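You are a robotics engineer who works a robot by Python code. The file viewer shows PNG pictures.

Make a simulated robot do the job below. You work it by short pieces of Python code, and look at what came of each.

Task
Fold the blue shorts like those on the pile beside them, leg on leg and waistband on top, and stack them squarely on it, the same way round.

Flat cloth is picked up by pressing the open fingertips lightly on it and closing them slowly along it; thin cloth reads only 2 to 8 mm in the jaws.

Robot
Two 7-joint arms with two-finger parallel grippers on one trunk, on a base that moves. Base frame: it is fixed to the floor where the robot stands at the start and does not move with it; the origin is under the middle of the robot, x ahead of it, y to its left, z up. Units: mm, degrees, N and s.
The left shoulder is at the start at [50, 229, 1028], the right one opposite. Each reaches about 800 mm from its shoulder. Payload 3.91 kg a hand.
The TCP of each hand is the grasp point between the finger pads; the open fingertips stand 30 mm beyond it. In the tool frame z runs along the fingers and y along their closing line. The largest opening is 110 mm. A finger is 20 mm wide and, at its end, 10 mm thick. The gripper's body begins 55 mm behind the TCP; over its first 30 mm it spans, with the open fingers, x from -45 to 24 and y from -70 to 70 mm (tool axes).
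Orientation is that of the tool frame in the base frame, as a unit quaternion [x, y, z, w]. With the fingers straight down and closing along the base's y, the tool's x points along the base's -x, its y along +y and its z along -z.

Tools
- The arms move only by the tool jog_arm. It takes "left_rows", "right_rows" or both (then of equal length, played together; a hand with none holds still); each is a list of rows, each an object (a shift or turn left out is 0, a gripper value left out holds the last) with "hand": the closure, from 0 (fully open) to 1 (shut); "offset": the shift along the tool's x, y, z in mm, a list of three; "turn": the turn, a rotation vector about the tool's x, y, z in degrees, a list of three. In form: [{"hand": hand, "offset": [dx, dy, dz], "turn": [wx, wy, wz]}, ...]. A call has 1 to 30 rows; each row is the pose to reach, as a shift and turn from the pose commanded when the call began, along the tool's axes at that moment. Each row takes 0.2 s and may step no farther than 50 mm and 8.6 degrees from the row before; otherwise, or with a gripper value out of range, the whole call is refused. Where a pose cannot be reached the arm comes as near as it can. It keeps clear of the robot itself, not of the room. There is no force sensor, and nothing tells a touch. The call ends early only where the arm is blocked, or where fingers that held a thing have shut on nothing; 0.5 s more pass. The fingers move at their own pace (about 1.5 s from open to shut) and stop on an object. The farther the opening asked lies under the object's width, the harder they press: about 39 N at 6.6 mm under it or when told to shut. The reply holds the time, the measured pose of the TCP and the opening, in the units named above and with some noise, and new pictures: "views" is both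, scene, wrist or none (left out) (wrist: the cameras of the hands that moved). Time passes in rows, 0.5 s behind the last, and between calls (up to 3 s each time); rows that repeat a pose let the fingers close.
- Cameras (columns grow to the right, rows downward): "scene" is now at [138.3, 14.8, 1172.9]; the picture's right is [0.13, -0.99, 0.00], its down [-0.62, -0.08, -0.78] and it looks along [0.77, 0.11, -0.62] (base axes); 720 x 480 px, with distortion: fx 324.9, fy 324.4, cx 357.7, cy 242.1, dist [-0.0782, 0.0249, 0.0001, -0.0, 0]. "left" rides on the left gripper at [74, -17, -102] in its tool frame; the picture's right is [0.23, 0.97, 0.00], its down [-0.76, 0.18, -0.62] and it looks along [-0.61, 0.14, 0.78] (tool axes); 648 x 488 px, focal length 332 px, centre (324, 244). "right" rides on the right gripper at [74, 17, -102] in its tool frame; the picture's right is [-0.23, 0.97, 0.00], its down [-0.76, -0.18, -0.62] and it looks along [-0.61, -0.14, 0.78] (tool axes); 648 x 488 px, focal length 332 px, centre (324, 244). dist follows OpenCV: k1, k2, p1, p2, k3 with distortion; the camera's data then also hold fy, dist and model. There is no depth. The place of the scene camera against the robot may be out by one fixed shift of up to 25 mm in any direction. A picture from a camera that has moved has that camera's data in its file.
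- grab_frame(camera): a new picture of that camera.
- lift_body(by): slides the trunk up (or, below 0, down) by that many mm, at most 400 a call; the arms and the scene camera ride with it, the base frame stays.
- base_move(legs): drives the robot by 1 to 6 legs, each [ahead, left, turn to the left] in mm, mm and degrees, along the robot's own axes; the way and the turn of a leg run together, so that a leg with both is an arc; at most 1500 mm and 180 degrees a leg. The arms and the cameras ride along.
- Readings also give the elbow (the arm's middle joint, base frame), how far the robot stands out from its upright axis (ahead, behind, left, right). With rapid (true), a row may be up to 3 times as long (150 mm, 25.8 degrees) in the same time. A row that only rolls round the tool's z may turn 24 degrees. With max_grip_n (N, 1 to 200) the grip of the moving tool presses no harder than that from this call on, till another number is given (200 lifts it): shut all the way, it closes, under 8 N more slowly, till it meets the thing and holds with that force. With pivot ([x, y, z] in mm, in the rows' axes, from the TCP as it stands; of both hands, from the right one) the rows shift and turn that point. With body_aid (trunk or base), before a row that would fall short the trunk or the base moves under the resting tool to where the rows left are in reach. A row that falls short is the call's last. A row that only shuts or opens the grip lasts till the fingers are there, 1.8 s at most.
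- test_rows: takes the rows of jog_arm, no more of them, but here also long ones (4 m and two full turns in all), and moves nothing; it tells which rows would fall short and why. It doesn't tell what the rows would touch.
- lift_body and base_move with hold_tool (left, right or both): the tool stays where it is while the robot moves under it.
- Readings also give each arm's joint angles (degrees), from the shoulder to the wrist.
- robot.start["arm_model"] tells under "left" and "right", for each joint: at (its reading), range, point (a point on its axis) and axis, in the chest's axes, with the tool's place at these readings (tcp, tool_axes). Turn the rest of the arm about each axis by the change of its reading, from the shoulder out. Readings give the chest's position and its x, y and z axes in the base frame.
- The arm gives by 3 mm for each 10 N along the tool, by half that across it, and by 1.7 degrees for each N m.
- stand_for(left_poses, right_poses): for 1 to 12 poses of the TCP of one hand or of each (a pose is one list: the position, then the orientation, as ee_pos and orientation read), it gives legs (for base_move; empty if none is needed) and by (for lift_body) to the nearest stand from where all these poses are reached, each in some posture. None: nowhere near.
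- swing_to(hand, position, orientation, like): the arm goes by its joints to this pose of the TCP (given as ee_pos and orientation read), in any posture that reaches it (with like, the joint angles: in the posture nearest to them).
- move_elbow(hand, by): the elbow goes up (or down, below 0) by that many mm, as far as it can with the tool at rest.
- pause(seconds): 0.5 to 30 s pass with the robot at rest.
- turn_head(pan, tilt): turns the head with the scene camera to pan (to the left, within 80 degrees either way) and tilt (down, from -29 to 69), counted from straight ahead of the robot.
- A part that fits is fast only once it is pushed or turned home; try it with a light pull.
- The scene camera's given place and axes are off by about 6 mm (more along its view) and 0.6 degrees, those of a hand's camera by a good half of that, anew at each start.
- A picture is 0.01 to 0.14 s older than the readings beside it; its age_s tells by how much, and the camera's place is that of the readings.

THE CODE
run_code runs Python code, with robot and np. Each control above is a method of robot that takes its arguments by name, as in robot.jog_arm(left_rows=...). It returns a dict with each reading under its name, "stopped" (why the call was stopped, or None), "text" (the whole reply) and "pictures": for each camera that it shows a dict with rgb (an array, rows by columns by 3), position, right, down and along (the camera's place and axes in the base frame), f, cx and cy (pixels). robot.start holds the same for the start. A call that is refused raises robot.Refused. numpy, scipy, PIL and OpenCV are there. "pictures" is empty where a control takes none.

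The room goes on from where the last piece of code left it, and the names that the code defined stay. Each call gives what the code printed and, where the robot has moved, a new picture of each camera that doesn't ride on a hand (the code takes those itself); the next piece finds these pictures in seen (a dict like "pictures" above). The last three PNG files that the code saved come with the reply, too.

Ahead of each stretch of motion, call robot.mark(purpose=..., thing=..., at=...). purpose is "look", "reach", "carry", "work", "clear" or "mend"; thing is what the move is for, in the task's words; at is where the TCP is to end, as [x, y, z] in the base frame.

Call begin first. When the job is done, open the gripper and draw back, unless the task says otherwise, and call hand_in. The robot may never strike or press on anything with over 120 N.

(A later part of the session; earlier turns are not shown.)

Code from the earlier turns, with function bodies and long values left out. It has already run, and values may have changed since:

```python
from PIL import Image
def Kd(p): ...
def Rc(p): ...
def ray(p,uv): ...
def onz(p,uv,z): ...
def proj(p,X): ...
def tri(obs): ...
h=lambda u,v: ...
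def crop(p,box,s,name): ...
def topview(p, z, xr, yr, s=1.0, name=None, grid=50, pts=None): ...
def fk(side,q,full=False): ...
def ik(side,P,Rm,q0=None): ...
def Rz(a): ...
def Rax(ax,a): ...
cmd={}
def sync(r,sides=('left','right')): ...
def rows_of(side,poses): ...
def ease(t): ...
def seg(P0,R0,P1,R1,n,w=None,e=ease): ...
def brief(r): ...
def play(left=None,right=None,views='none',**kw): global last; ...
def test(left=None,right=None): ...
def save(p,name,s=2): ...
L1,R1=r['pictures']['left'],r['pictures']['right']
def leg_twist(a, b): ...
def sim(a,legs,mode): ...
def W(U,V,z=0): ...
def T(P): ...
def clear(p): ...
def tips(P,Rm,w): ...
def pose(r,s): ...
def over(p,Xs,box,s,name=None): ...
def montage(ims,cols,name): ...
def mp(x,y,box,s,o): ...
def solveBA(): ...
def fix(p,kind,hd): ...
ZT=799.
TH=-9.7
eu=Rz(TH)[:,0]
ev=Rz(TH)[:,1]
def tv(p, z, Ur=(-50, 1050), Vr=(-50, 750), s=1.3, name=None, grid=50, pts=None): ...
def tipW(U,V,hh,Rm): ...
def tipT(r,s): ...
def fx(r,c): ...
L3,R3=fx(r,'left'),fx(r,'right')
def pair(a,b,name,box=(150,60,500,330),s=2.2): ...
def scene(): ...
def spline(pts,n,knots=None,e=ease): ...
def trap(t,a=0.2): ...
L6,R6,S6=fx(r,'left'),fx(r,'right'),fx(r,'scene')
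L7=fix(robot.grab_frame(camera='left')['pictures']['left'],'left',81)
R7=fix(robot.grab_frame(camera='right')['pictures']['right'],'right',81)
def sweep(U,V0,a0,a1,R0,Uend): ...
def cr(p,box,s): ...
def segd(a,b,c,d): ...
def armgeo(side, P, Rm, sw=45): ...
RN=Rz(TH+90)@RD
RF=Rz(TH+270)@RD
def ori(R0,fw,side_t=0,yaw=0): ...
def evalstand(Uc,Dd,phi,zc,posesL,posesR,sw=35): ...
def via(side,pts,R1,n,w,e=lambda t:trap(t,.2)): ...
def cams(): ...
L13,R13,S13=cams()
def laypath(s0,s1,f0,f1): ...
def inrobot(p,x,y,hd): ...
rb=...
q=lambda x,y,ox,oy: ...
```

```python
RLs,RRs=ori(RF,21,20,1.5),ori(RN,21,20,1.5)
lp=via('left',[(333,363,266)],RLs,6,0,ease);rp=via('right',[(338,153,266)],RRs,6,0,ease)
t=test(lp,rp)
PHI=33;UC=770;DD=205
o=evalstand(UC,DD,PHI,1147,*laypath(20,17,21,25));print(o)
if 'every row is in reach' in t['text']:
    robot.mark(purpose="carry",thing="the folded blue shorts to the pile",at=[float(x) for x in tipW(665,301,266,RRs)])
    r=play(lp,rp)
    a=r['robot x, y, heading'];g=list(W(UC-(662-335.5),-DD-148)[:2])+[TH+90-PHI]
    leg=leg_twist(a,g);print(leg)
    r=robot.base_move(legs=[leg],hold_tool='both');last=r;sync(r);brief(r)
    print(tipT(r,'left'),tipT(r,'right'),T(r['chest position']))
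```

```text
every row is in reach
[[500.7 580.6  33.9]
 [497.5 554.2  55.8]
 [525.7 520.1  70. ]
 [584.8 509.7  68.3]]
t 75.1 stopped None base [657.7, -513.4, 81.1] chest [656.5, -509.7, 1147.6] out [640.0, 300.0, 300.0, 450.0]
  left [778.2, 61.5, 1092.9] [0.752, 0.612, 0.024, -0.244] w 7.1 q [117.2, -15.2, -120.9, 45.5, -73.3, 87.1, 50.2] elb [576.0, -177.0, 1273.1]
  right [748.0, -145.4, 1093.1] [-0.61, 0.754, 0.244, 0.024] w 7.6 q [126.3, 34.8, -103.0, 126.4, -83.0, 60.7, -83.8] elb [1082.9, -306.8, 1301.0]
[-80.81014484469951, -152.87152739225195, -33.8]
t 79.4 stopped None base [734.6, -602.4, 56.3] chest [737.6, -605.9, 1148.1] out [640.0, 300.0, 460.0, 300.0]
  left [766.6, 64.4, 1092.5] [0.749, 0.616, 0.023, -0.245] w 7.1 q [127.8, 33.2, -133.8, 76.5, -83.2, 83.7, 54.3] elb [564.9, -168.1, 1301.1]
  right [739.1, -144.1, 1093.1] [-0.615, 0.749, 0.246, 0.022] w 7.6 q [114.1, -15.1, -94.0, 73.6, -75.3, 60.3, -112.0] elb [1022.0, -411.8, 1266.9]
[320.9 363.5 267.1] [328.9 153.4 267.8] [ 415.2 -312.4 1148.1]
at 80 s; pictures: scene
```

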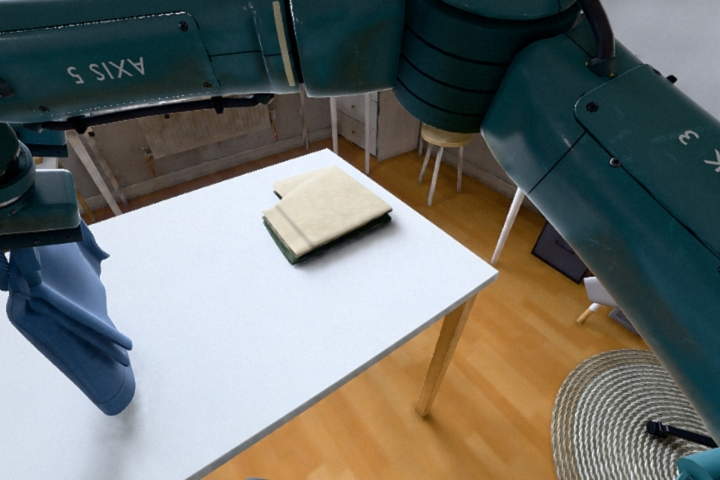

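```python
print(last['text'])
a=last['robot x, y, heading'];phi_now=TH+90-a[2];cT=T(last['chest position']);print(phi_now,cT)
def lay_rows(dU,dV,s0=20,s1=17,f0=21,f1=25,n=26,h0=None,Uend=895,Vn=301,Vf=511,hend=52):
    # dU,dV: shift of the base still to come (poses are given as seen from the present stand)
    e=lambda t:trap(t,.15)
    tl,tr=tipT(last,'left'),tipT(last,'right')
    out=[]
    for t0,V,du,R0 in ((tl,Vf,-3,RF),(tr,Vn,3,RN)):
        pts=[t0]+[(U+du-dU,V-dV,hh) for U,hh in ((678,228),(706,198),(752,172),(825,116),(Uend,hend))]
        ps=spline(pts,n,[0,.13,.26,.42,.71,1],e);rows=[]
        for i,p in enumerate(ps):
            t_=e((i+1)/n);Rm=ori(R0,f0+(f1-f0)*t_,s0+(s1-s0)*t_,1.5);rows.append((tipW(*p,Rm),Rm,0))
        out.append(rows)
    return out
for Uc,Dd in ((755,165),(790,200),(810,200),(830,200)):
    print(Uc,Dd,evalstand(Uc,Dd,phi_now,1147,*laypath(20,17,21,25)).round().tolist())
    t=test(*lay_rows(Uc-cT[0],-Dd-cT[1]))
```

```text
clock: 79.4
left_ee_pos: [766.6, 64.4, 1092.5]
left_orientation: [0.749, 0.616, 0.023, -0.245]
left_gripper_width: 7.1
left_joint angles: [127.8, 33.2, -133.8, 76.5, -83.2, 83.7, 54.3]
left_elbow: [564.9, -168.1, 1301.1]
right_ee_pos: [739.1, -144.1, 1093.1]
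right_orientation: [-0.615, 0.749, 0.246, 0.022]
right_gripper_width: 7.6
right_joint angles: [114.1, -15.1, -94.0, 73.6, -75.3, 60.3, -112.0]
right_elbow: [1022.0, -411.8, 1266.9]
trunk travel left (down, up): [-368.0, 135.0]
robot x, y, heading: [734.6, -602.4, 56.3]
stands out: [640.0, 300.0, 460.0, 300.0]
chest position: [737.6, -605.9, 1148.1]
chest axes: [[0.5523, 0.8336, -0.0002], [-0.8336, 0.5523, -0.0002], [-0.0001, 0.0003, 1.0]]
head pan, tilt: [-12.0, 41.9]
cut short: leg 1
24.0 [ 415.2 -312.4 1148.1]
755 165 [[501.0, 513.0, 40.0], [500.0, 484.0, 61.0], [535.0, 446.0, 72.0], [600.0, 436.0, 59.0]]
every row is in reach
790 200 [[523.0, 560.0, 25.0], [520.0, 531.0, 47.0], [548.0, 490.0, 59.0], [605.0, 473.0, 46.0]]
every row is in reach
810 200 [[519.0, 570.0, 24.0], [514.0, 540.0, 47.0], [539.0, 497.0, 61.0], [594.0, 476.0, 58.0]]
right hand would fall short: row 4, 5, 6 (row 4: joint 2 at its end (1 is at the shoulder); short by 11.0 mm and 0.0 degrees; another posture of the arm reaches the last pose; with body_aid the robot looks for a place from which the rows are in reach)
830 200 [[515.0, 581.0, 24.0], [509.0, 551.0, 46.0], [531.0, 505.0, 62.0], [583.0, 480.0, 65.0]]
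right hand would fall short: row 4, 5, 6, 7, 8 (row 4: joint 2 at its end (1 is at the shoulder); short by 27.0 mm and 0.0 degrees; another posture of the arm reaches the last pose; with body_aid the robot looks for a place from which the rows are in reach)
at 80 s; pictures: scene
```

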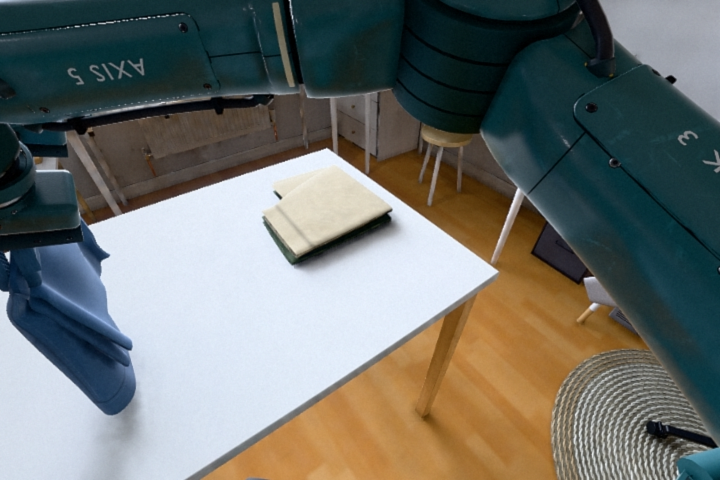

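```python
dU,dV=342,140
t=test(*lay_rows(dU,dV,s1=15,f1=26))
d=Rz(-a[2])@(eu*dU+ev*dV);print(d)
robot.mark(purpose="carry",thing="the folded blue shorts to the pile",at=[float(x) for x in cmd['right'][0]+eu*dU+ev*dV])
r=robot.turn_head(pan=22,tilt=50)
r=robot.base_move(legs=[[float(d[0]),float(d[1]),0]]);last=r;sync(r);brief(r);print(r['text'][-120:])
print(tipT(r,'left'),tipT(r,'right'),T(r['chest position']))
L14,R14,S14=cams()
pair(L14,R14,'p.png',(0,0,648,400),1.25);save(S14,'s.png')
```

```text
every row is in reach
[ 267.  -255.5    0. ]
t 88.1 stopped stopped in leg 1: the robot was blocked (the scanner: something stands in the base's way); the commanded pose is now the measured one base [1058.4, -528.0, 56.5] chest [1058.5, -532.3, 1148.0] out [640.0, 300.0, 460.0, 300.0]
  left [1085.9, 137.9, 1092.7] [0.748, 0.616, 0.022, -0.246] w 7.1 q [127.9, 33.2, -133.8, 76.6, -83.2, 83.7, 54.4] elb [883.9, -95.0, 1301.1]
  right [1058.9, -70.4, 1093.0] [-0.616, 0.748, 0.246, 0.022] w 7.6 q [114.1, -15.2, -94.0, 73.6, -75.3, 60.3, -112.0] elb [1341.1, -337.1, 1266.9]
g 1: the robot was blocked (the scanner: something stands in the base's way); the commanded pose is now the measured one
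[623.2 489.8 267.4] [631.7 279.9 267.7] [ 719.1 -185.8 1148. ]
at 89 s; pictures: scene, p.png, s.png
```

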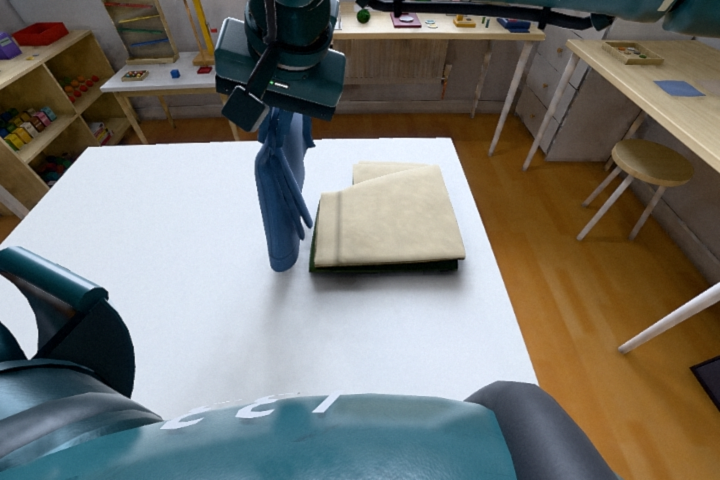

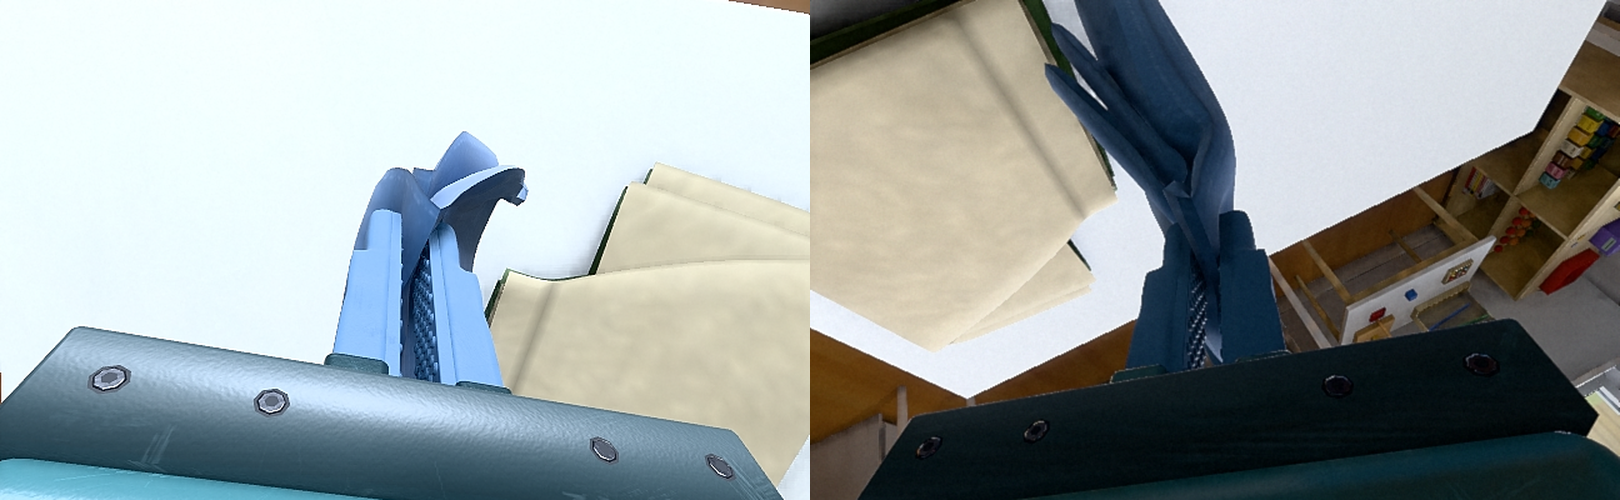

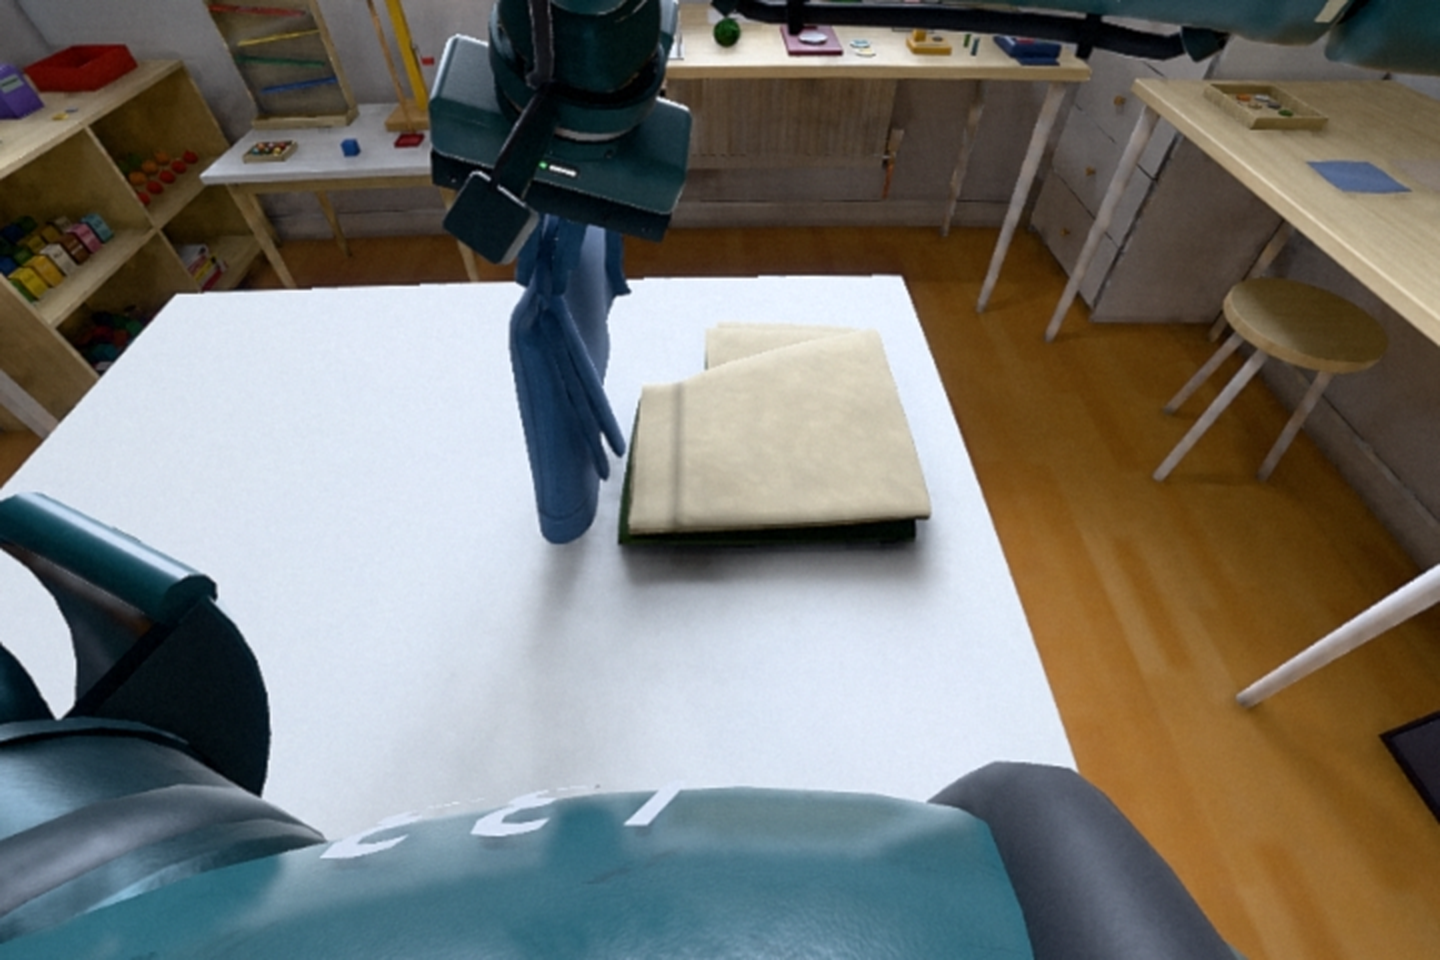

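```python
montage([tv(S14,830,(560,1000),(220,620),1.8),tv(R14,830,(560,1000),(220,620),1.8),tv(L14,830,(560,1000),(220,620),1.8)],2,'t3.png')
for n,a_,b_ in [('outer leg hem',h(622,456),((1048-810)/1.25,64/1.25)),('inner leg hem',h(603,480),((1056-810)/1.25,24/1.25))]:
    X,e=tri([(S14,a_),(R14,b_)]);print(n,T(X)-[0,0,ZT],e)
print('waist end',[T(onz(S14,h(560,543),z))-[0,0,ZT] for z in (820,830)])
X,e=tri([(S14,h(631,531)),(S13,h(972,557)),(R6,h(921,358))]);print('cream waist near',T(X)-[0,0,ZT],e)
X,e=tri([(S14,h(930,516)),(S13,h(1194,511))]);print('cream fold near',T(X)-[0,0,ZT],e)
X,e=tri([(S14,h(642,386)),(S13,h(902,438)),(L14,(508/1.25,270/1.25))]);print('cream waist far',T(X)-[0,0,ZT],e)
def lay(way,n,ss,ff,e,Vn=301,Vf=511):
    out=[]
    for side,V,du,R0 in (('left',Vf,-3,RF),('right',Vn,3,RN)):
        t0=T(cmd[side][0]+30*cmd[side][1][:,2])-[0,0,ZT]
        pts=[t0]+[(U+du,V,hh) for U,hh in way]
        ps=spline(pts,n,None,e);rows=[]
        for i,p in enumerate(ps):
            t_=e((i+1)/n);Rm=ori(R0,ff[0]+(ff[1]-ff[0])*t_,ss[0]+(ss[1]-ss[0])*t_,1.5);rows.append((tipW(*p,Rm),Rm,0))
        out.append(rows)
    return out
way=[(664,209),(745,178),(820,118),(890,56)]
for s1,f1 in ((0,24),(5,26),(10,28),(15,32)):
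    print(s1,f1,end=' ');t=test(*lay(way,28,(20,s1),(21,f1),lambda t:trap(t,.15)))
```

```text
outer leg hem [665.4 272.  122. ] [7.6, 7.6]
inner leg hem [651.3 260.7 109.1] [6.2, 6.2]
waist end [array([607.1, 266.8,  21. ]), array([609.9, 259.9,  31. ])]
cream waist near [665.2 267.   23.8] [8.7, 2.5, 9.4]
cream fold near [933.5 282.6  26.8] [2.0, 2.0]
cream waist far [667.6 454.3  30. ] [3.2, 3.0, 1.4]
0 24 every row is in reach
5 26 every row is in reach
10 28 every row is in reach
15 32 every row is in reach
at 89 s; pictures: scene, t3.png
```

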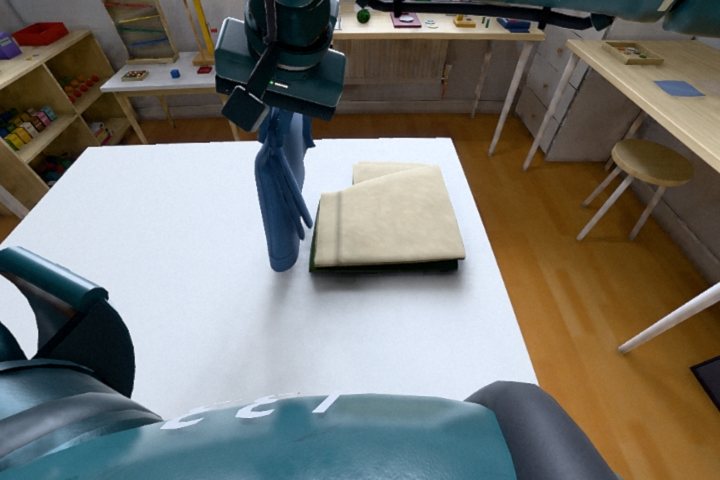

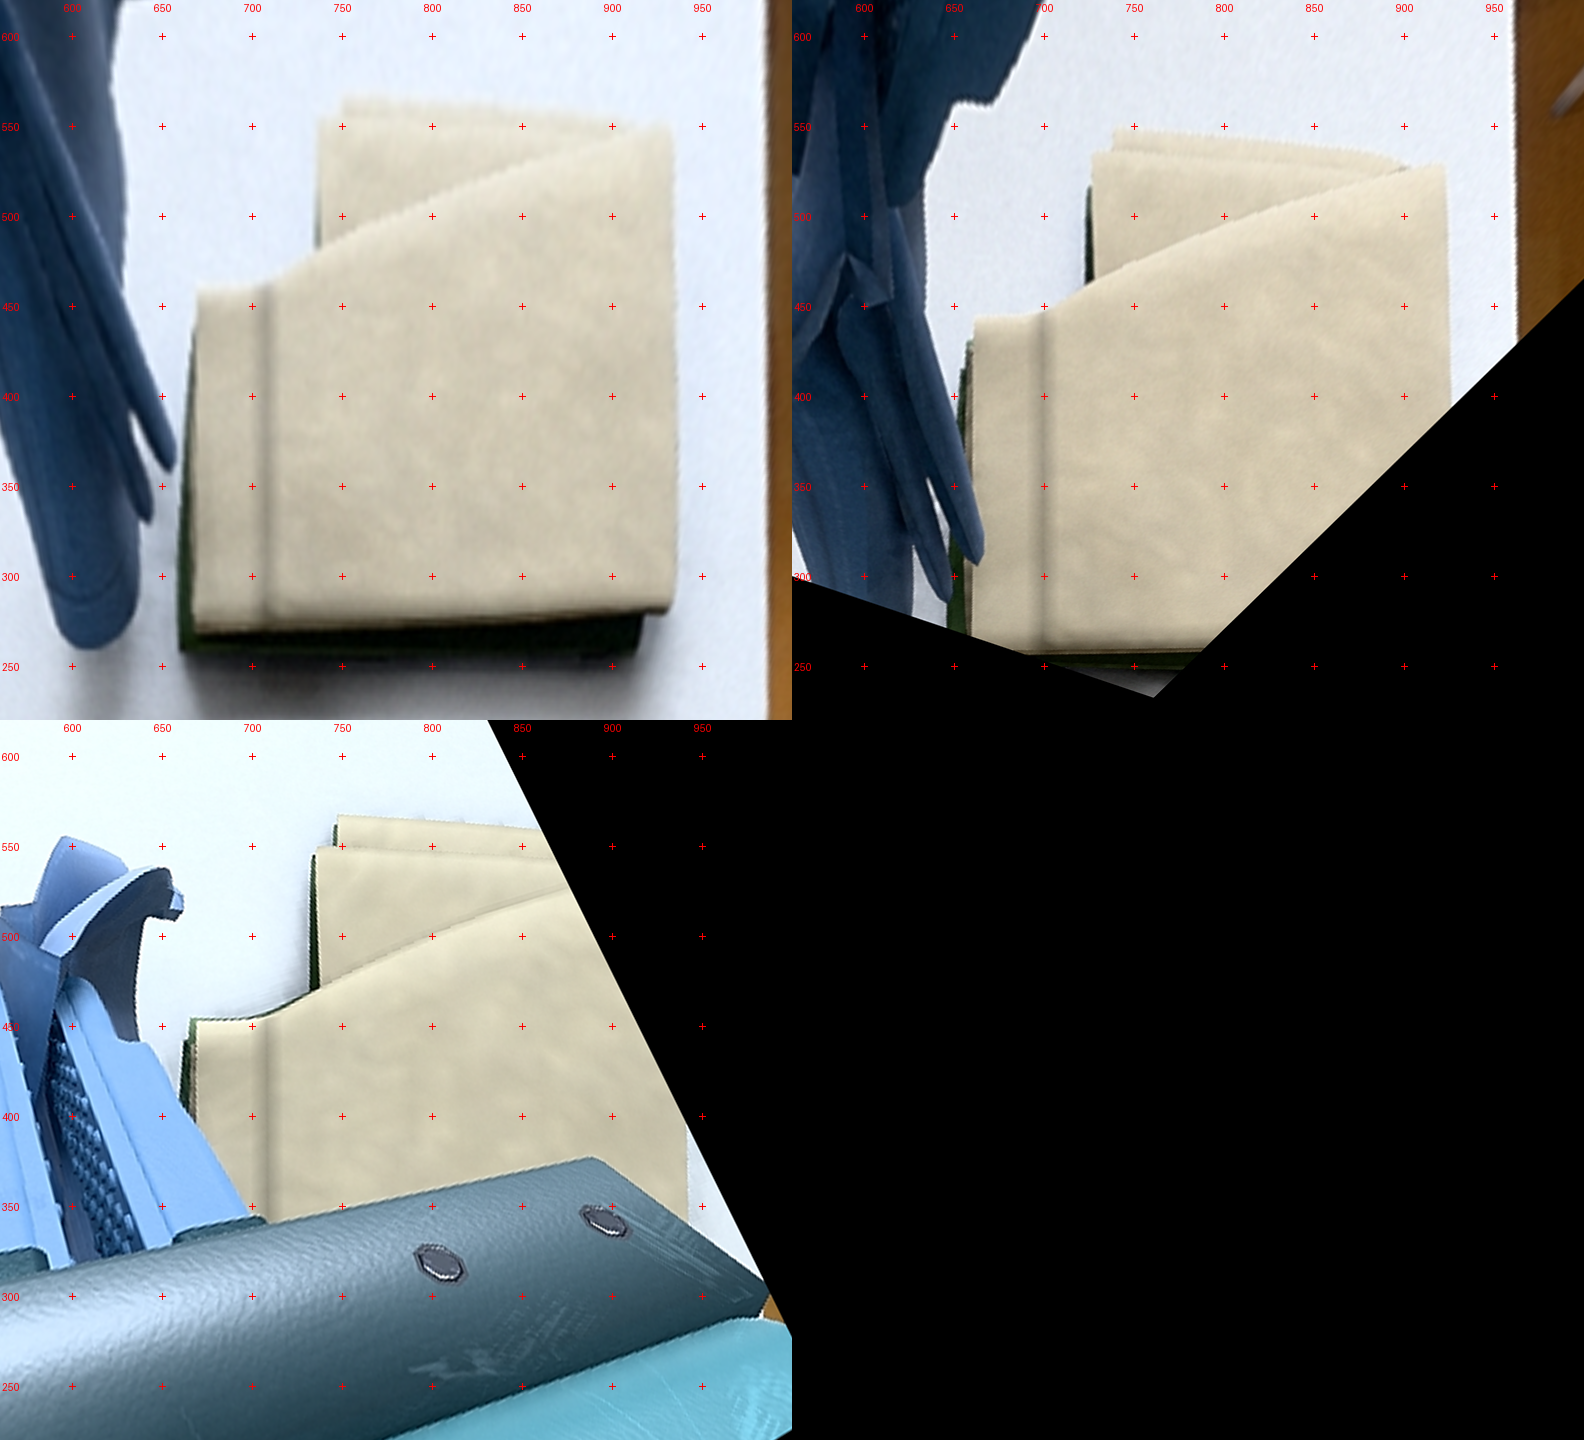

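```python
sync(last)
robot.mark(purpose="carry",thing="the folded blue shorts onto the pile",at=[float(x) for x in tipW(895,297,56,ori(RN,27,10,1.5))])
lp,rp=lay([(662,207),(725,180),(785,145)],14,(20,17),(21,23),lambda t:trap(t,.25),297,507)
t=test(lp,rp)
if 'every row is in reach' in t['text']:
    r=play(lp,rp,views='both')
    L15,R15,S15=fx(r,'left'),fx(r,'right'),fx(r,'scene')
    print(tipT(r,'left'),tipT(r,'right'))
    pair(L15,R15,'p.png',(0,0,648,400),1.25);cr(S15,(230,90,530,310),5).save('s.png')
```

```text
every row is in reach
t 92.0 stopped None base [1058.4, -528.0, 56.5] chest [1058.5, -532.3, 1147.5] out [710.0, 300.0, 350.0, 300.0]
  left [1244.1, 126.2, 970.7] [0.752, 0.613, 0.05, -0.235] w 7.1 q [101.3, 12.2, -119.3, 51.5, -92.3, 80.2, 61.0] elb [1020.9, -85.0, 1198.2]
  right [1214.2, -80.8, 969.9] [-0.611, 0.753, 0.238, 0.054] w 7.6 q [104.5, 5.7, -108.5, 91.1, -88.8, 47.3, -113.8] elb [1453.0, -372.0, 1219.1]
[782.7 505.8 145.2] [788.1 297.  144.5]
at 92 s; pictures: scene, p.png, s.png
```

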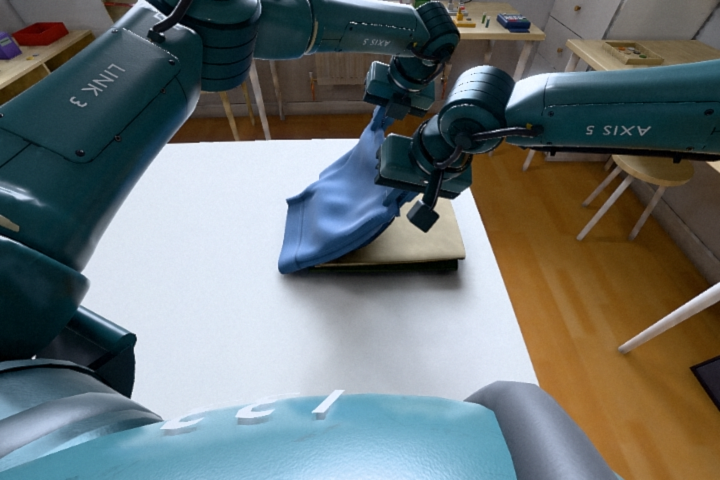

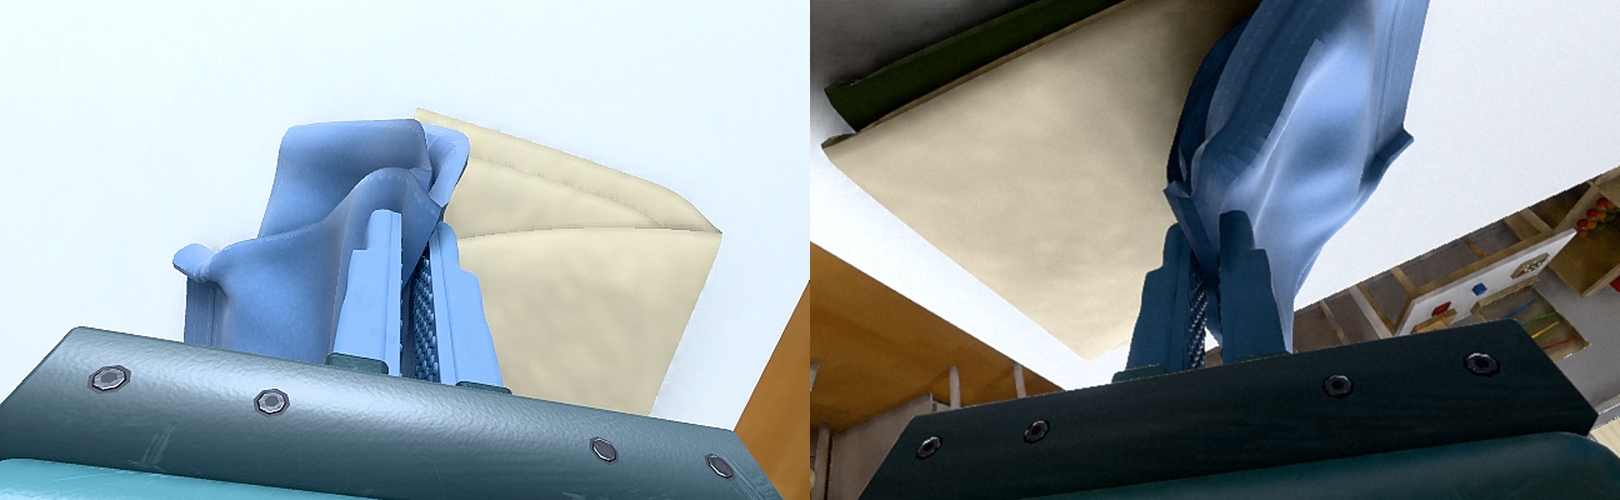

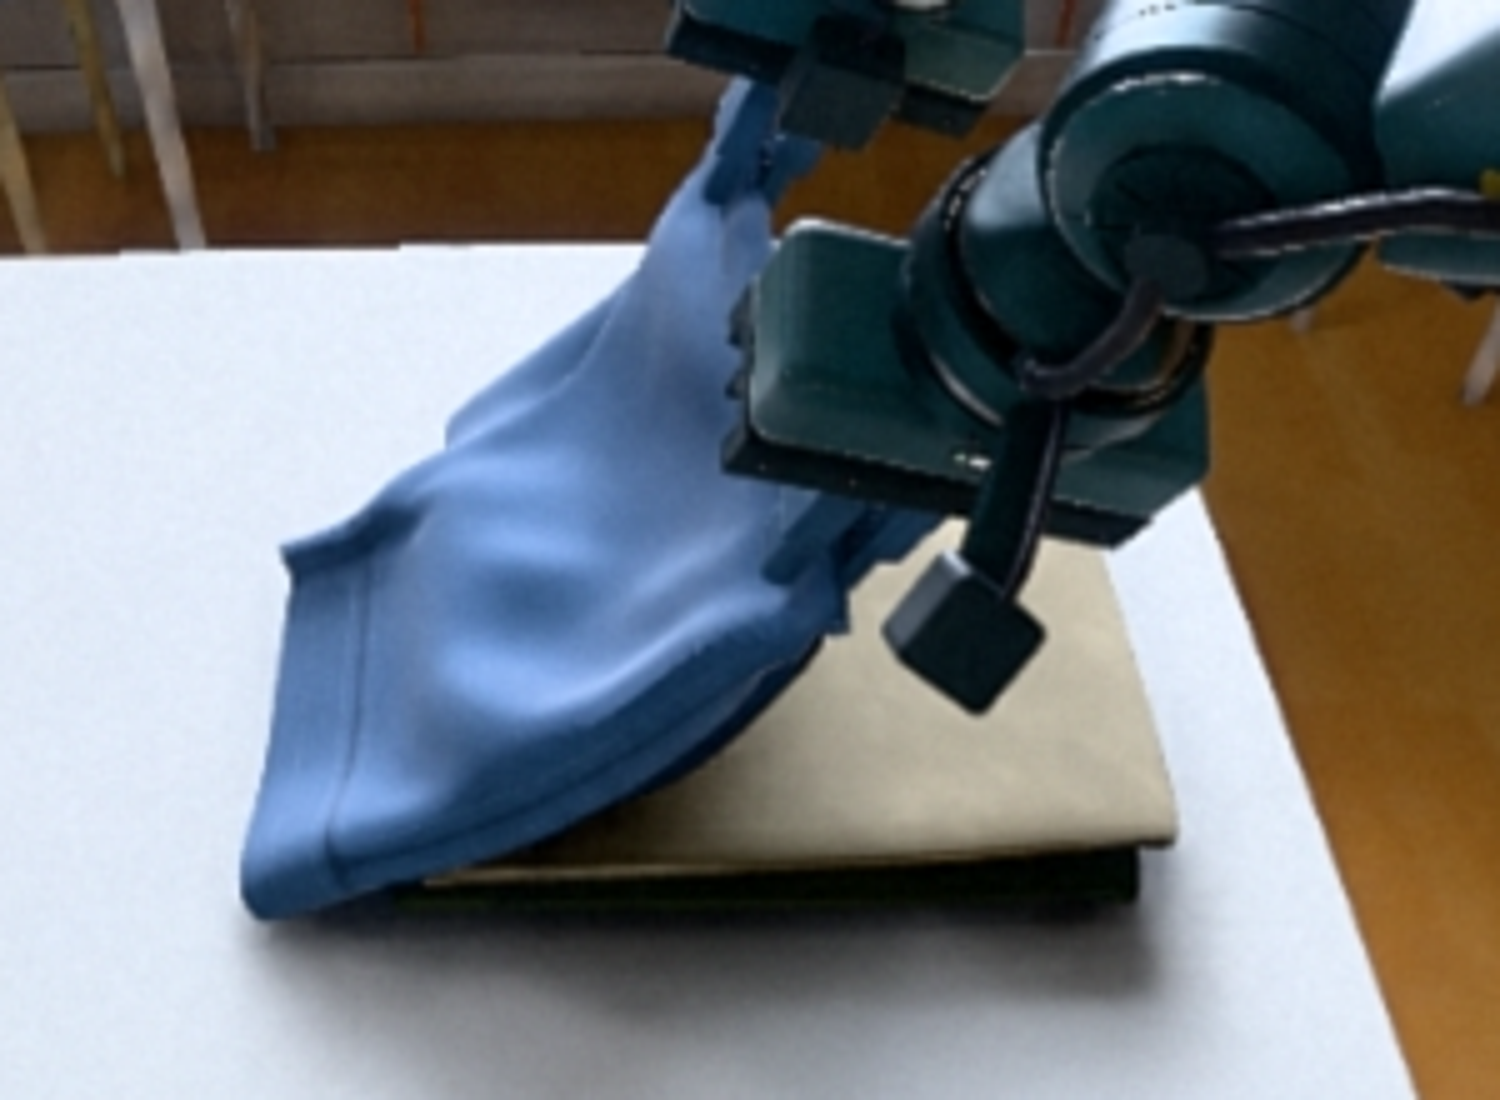

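```python
def gam(im,g): return Image.fromarray((255*(np.asarray(im)/255.)**g).astype('uint8'))
montage([cr(L15,(200,70,400,220),4),gam(cr(R15,(250,0,450,190),4),.55)],2,'c1.png')
tv(S15,826,(540,1000),(220,620),2.5,name='t3.png')
```

```text
at 92 s; pictures: c1.png, t3.png
```

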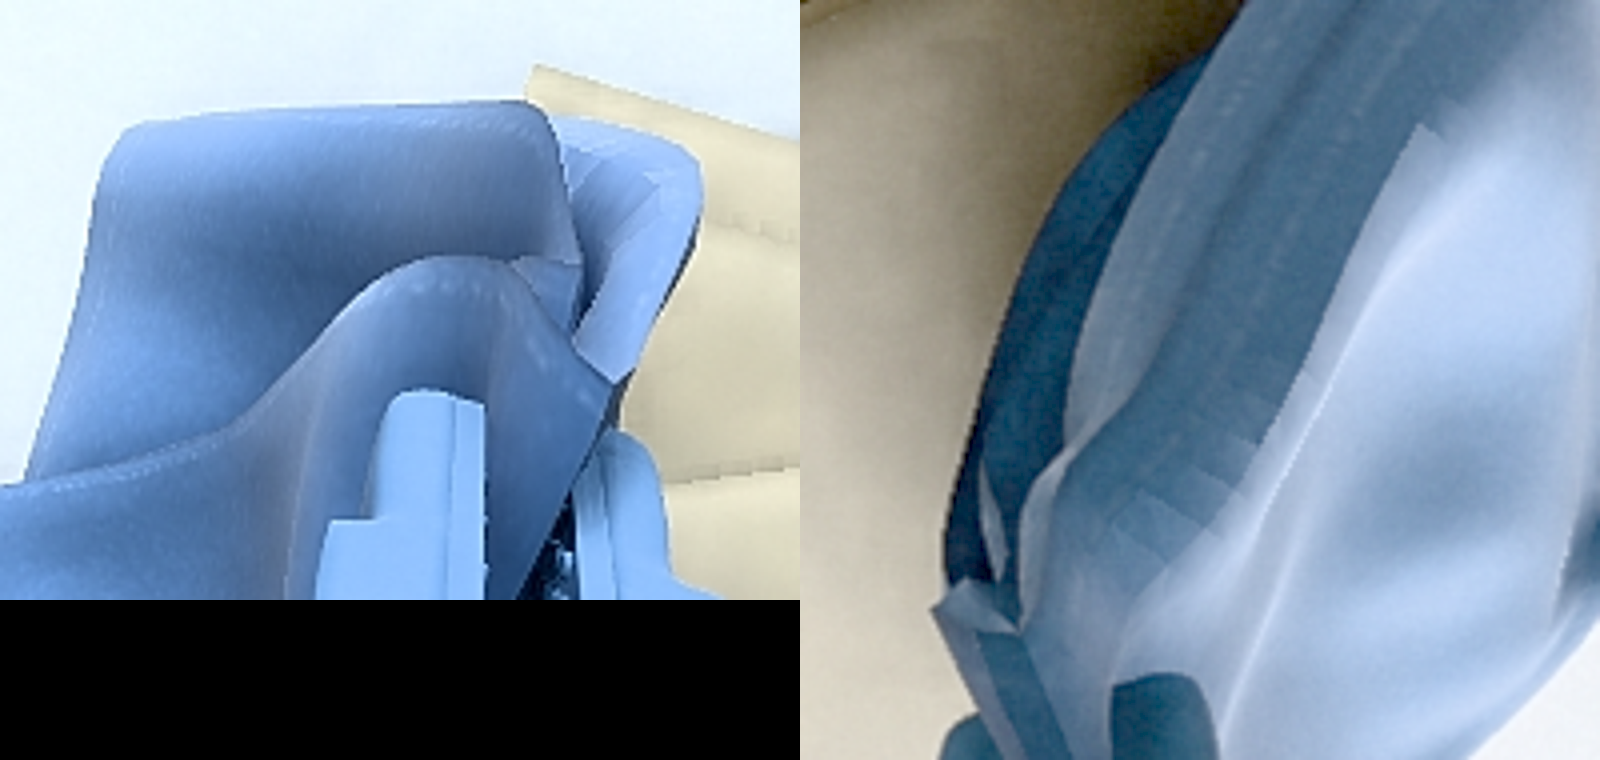

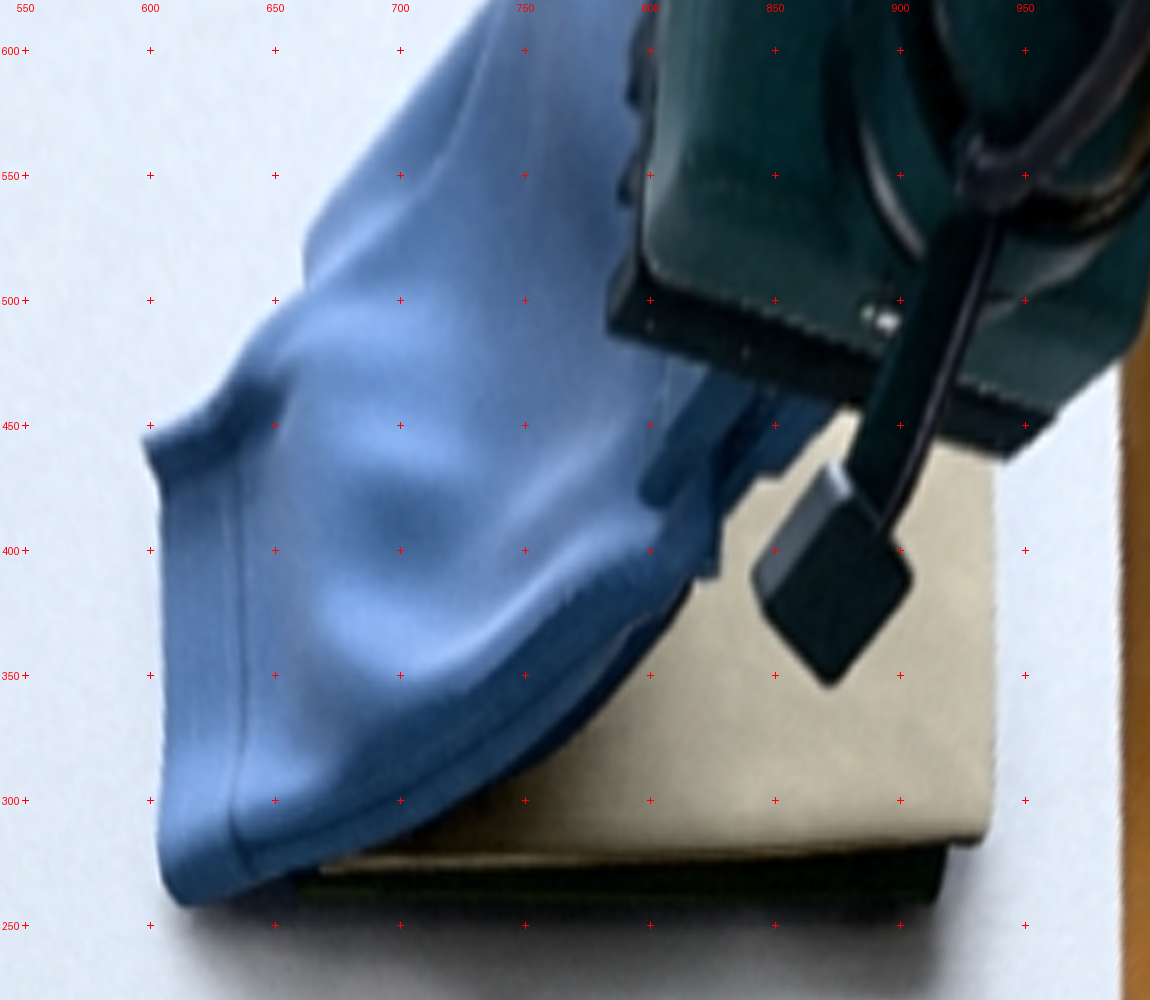

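```python
lp,rp=lay([(845,101),(890,60)],10,(17,12),(23,28),lambda t:trap(t,.3),298,507)
t=test(lp,rp)
if 'every row is in reach' in t['text']:
    r=play(lp,rp,views='both')
    L16,R16,S16=fx(r,'left'),fx(r,'right'),fx(r,'scene')
    print(tipT(r,'left'),tipT(r,'right'))
    pair(L16,R16,'p.png',(0,0,648,400),1.25);cr(S16,(260,110,530,310),5).save('s.png')
    tv(S16,838,(600,1000),(220,620),2.5,name='t3.png')
```

```text
every row is in reach
t 94.7 stopped None base [1058.4, -528.0, 56.5] chest [1058.3, -532.6, 1145.5] out [730.0, 300.0, 300.0, 360.0]
  left [1343.6, 104.6, 884.7] [0.748, 0.611, 0.112, -0.233] w 7.1 q [84.2, -13.2, -128.0, 11.7, -84.9, 69.1, 53.7] elb [1129.0, -165.0, 1103.1]
  right [1314.6, -99.3, 885.1] [-0.613, 0.746, 0.235, 0.112] w 7.8 q [99.5, 16.2, -119.7, 95.4, -105.2, 37.4, -112.1] elb [1499.7, -405.0, 1185.0]
[886.9 503.8  59.7] [892.5 298.   60.2]
at 95 s; pictures: scene, p.png, s.png, t3.png
```

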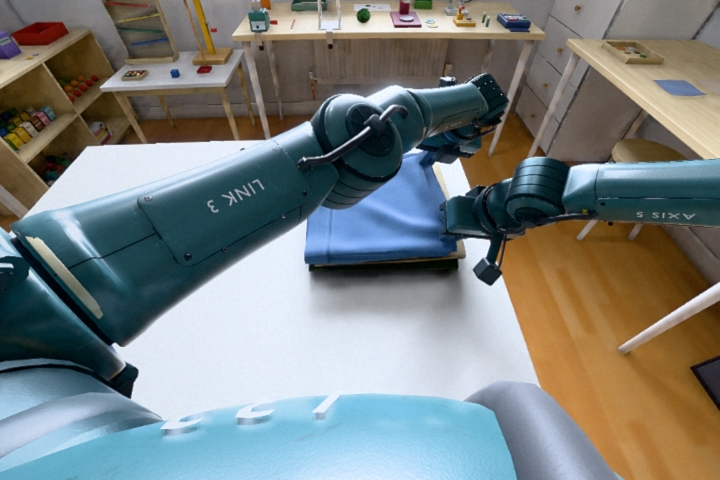

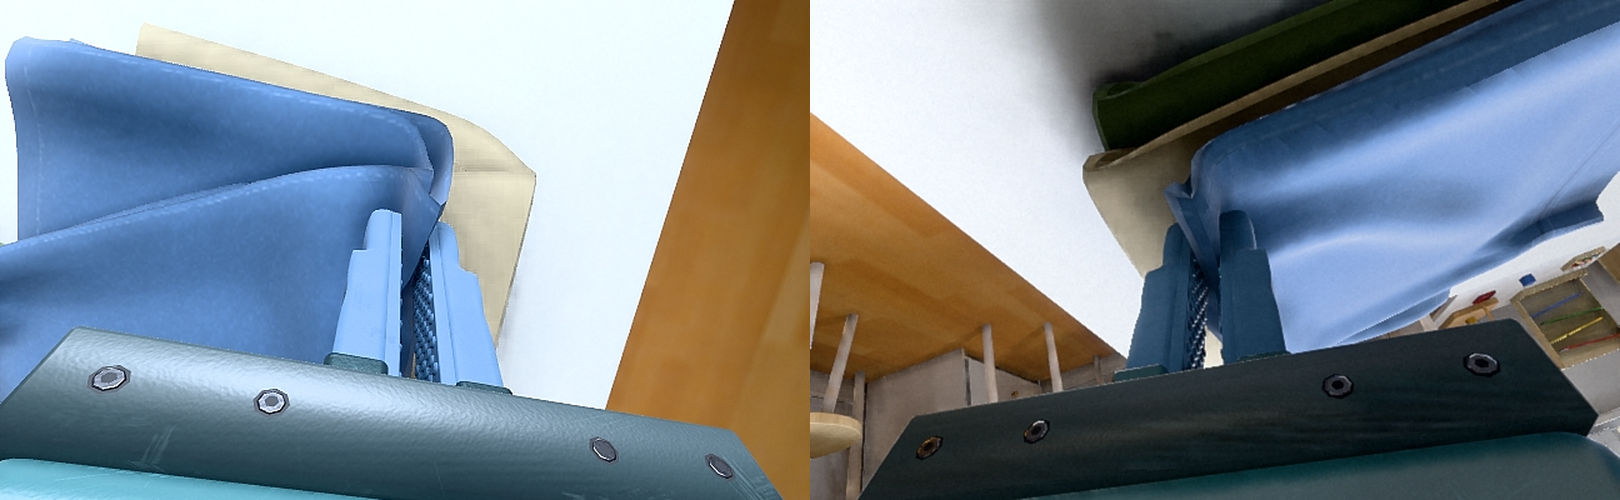

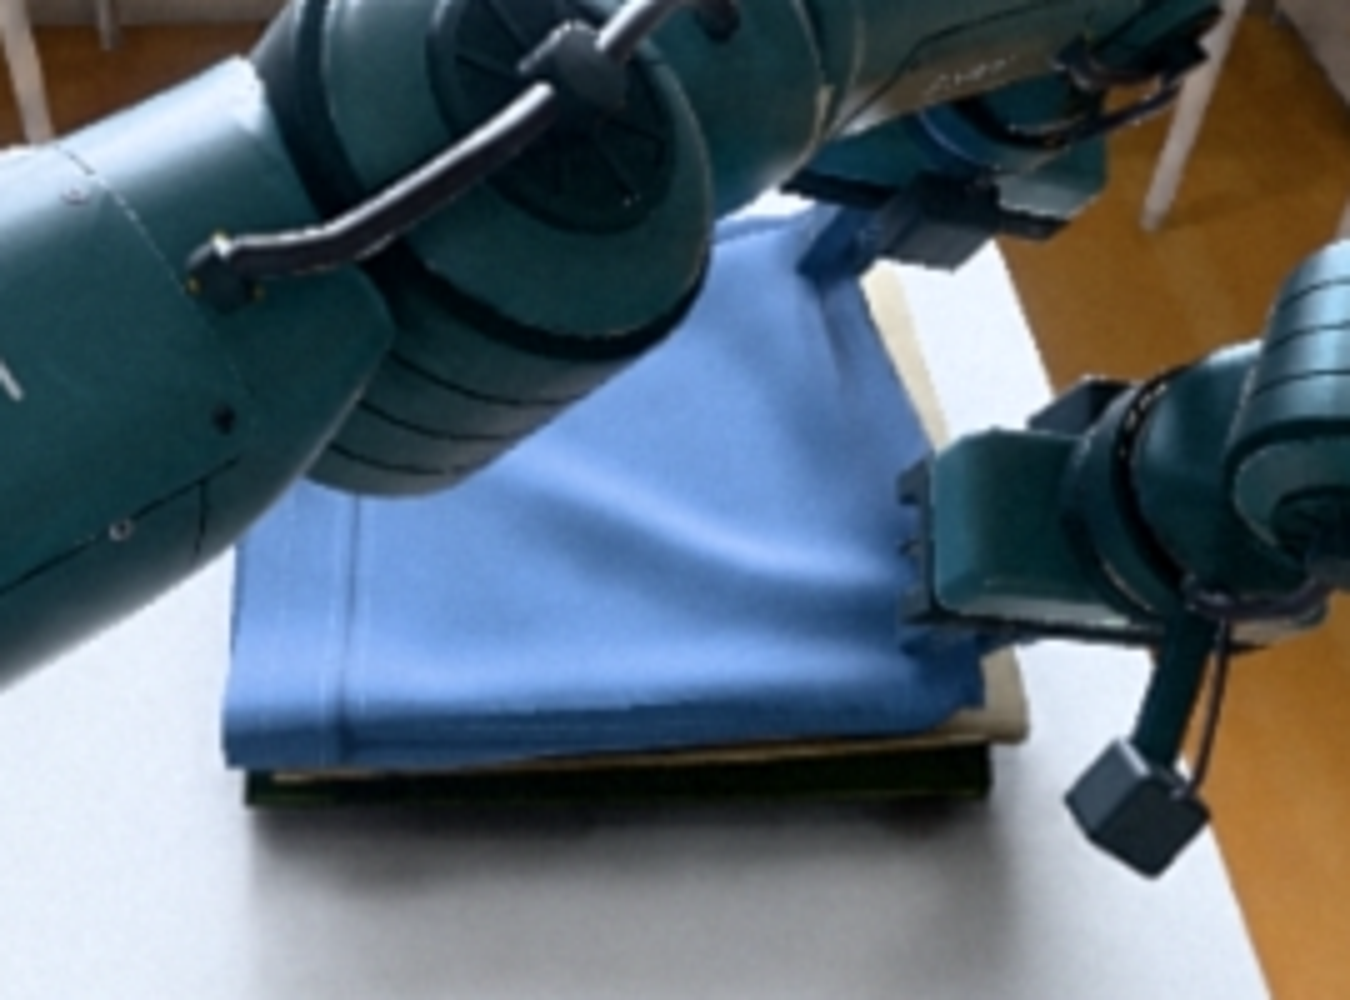

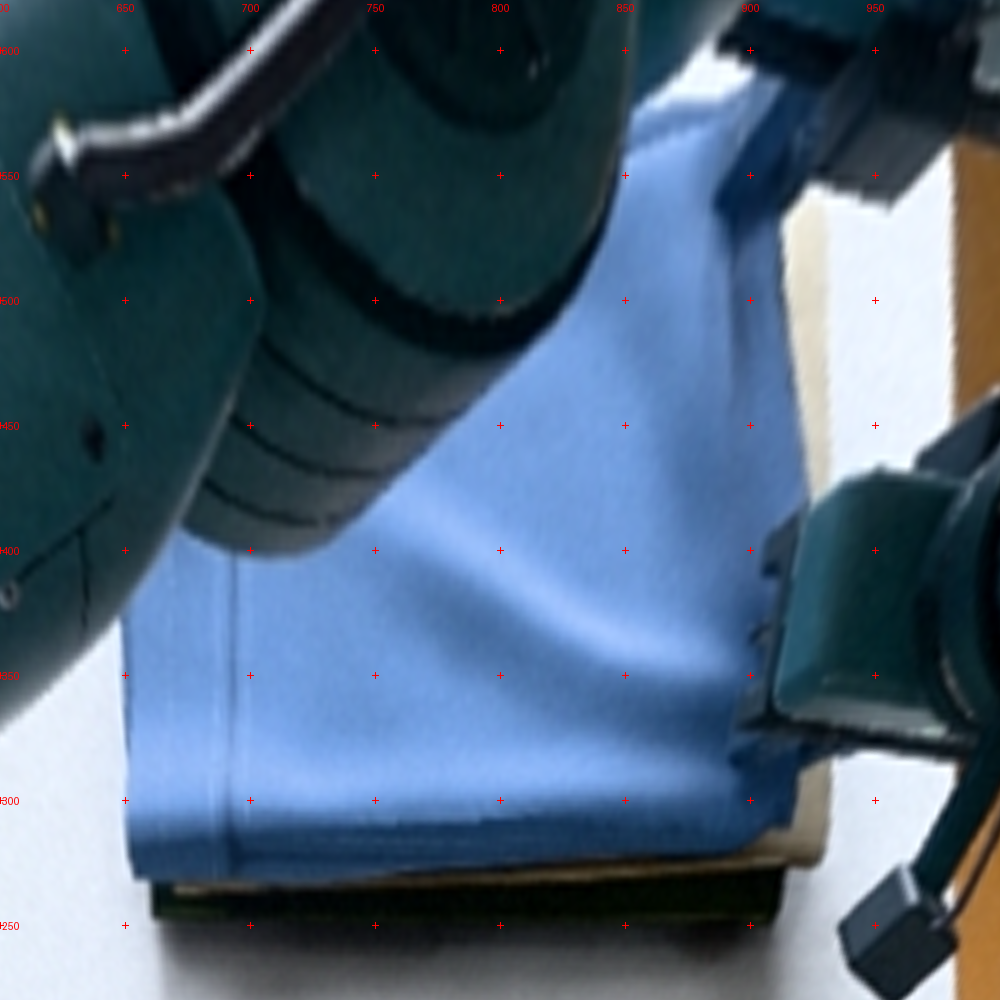

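```python
def release(side,R0,U0,U1,V):
    rows=[]
    for t_ in (.25,.7,1):
        Rm=ori(R0,28,12-7*t_,1.5);rows.append((tipW(U0+(U1-U0)*t_,V,60-2*t_,Rm),Rm,0))
    rel=[]
    dU=[0,1,5,11,18,25,31,35,37,37,36,35]
    hh=[58,58,58,59,61,65,74,90,112,138,158,168]
    ws=[20,34,44,46,46,46,46,46,46,46,46,46]
    ss=[2,-2,-6,-9,-12,-14,-15,-15,-15,-15,-15,-15]
    dv=[0,0,0,0,0,0,0,-1,-5,-12,-19,-23]
    for d,z,w,s_,v in zip(dU,hh,ws,ss,dv):
        Rm=ori(R0,28,s_,1.5);y=Rm[:,1]*np.sign(Rm[:,1]@eu)
        rel.append((tipW(U1-4+d,V+v,z,Rm)+y*w/2,Rm,w))
    return rows,rel
la,lb=release('left',RF,887,902,506);ra,rb_=release('right',RN,893,903,298)
t=test(la+lb,ra+rb_)
if 'every row is in reach' in t['text']:
    r=play(la,ra)
    print(tipT(r,'left'),tipT(r,'right'))
    S17=scene()
    robot.mark(purpose="clear",thing="the blue shorts on the pile",at=[float(x) for x in rb_[-1][0]])
    r=play(lb,rb_,views='both')
    L18,R18,S18=fx(r,'left'),fx(r,'right'),fx(r,'scene')
    print(tipT(r,'left'),tipT(r,'right'))
    pair(L18,R18,'p.png',(0,0,648,400),1.25);cr(S18,(260,110,530,310),5).save('s.png')
    tv(S18,838,(600,1000),(220,620),2.5,name='t3.png')
```

```text
every row is in reach
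t 95.8 stopped None base [1058.4, -528.0, 56.5] chest [1058.4, -532.8, 1145.8] out [730.0, 300.0, 300.0, 350.0]
  left [1355.7, 102.3, 884.4] [0.74, 0.627, 0.151, -0.189] w 7.4 q [87.8, -8.1, -126.6, 23.3, -84.5, 63.6, 61.6] elb [1112.0, -144.1, 1122.0]
  right [1321.0, -100.7, 884.0] [-0.627, 0.739, 0.192, 0.153] w 7.8 q [101.2, 13.6, -121.4, 95.8, -108.8, 42.1, -109.4] elb [1490.0, -396.0, 1194.9]
[902.3 503.6  58.9] [902.3 297.9  58.6]
t 98.7 stopped None base [1058.4, -528.0, 56.5] chest [1058.4, -532.6, 1145.1] out [730.0, 300.0, 310.0, 350.0]
  left [1394.7, 74.3, 999.0] [0.707, 0.653, 0.264, -0.06] w 45.8 q [102.6, 4.2, -115.8, 49.8, -87.3, 57.0, 78.1] elb [1059.1, -107.9, 1204.0]
  right [1360.9, -131.0, 998.8] [-0.655, 0.706, 0.061, 0.262] w 45.5 q [119.9, 14.5, -120.9, 104.4, -100.0, 60.5, -116.3] elb [1476.0, -425.9, 1287.9]
[954.8 483.  174.4] [956.  274.9 174.1]
at 99 s; pictures: scene, p.png, s.png, t3.png
```

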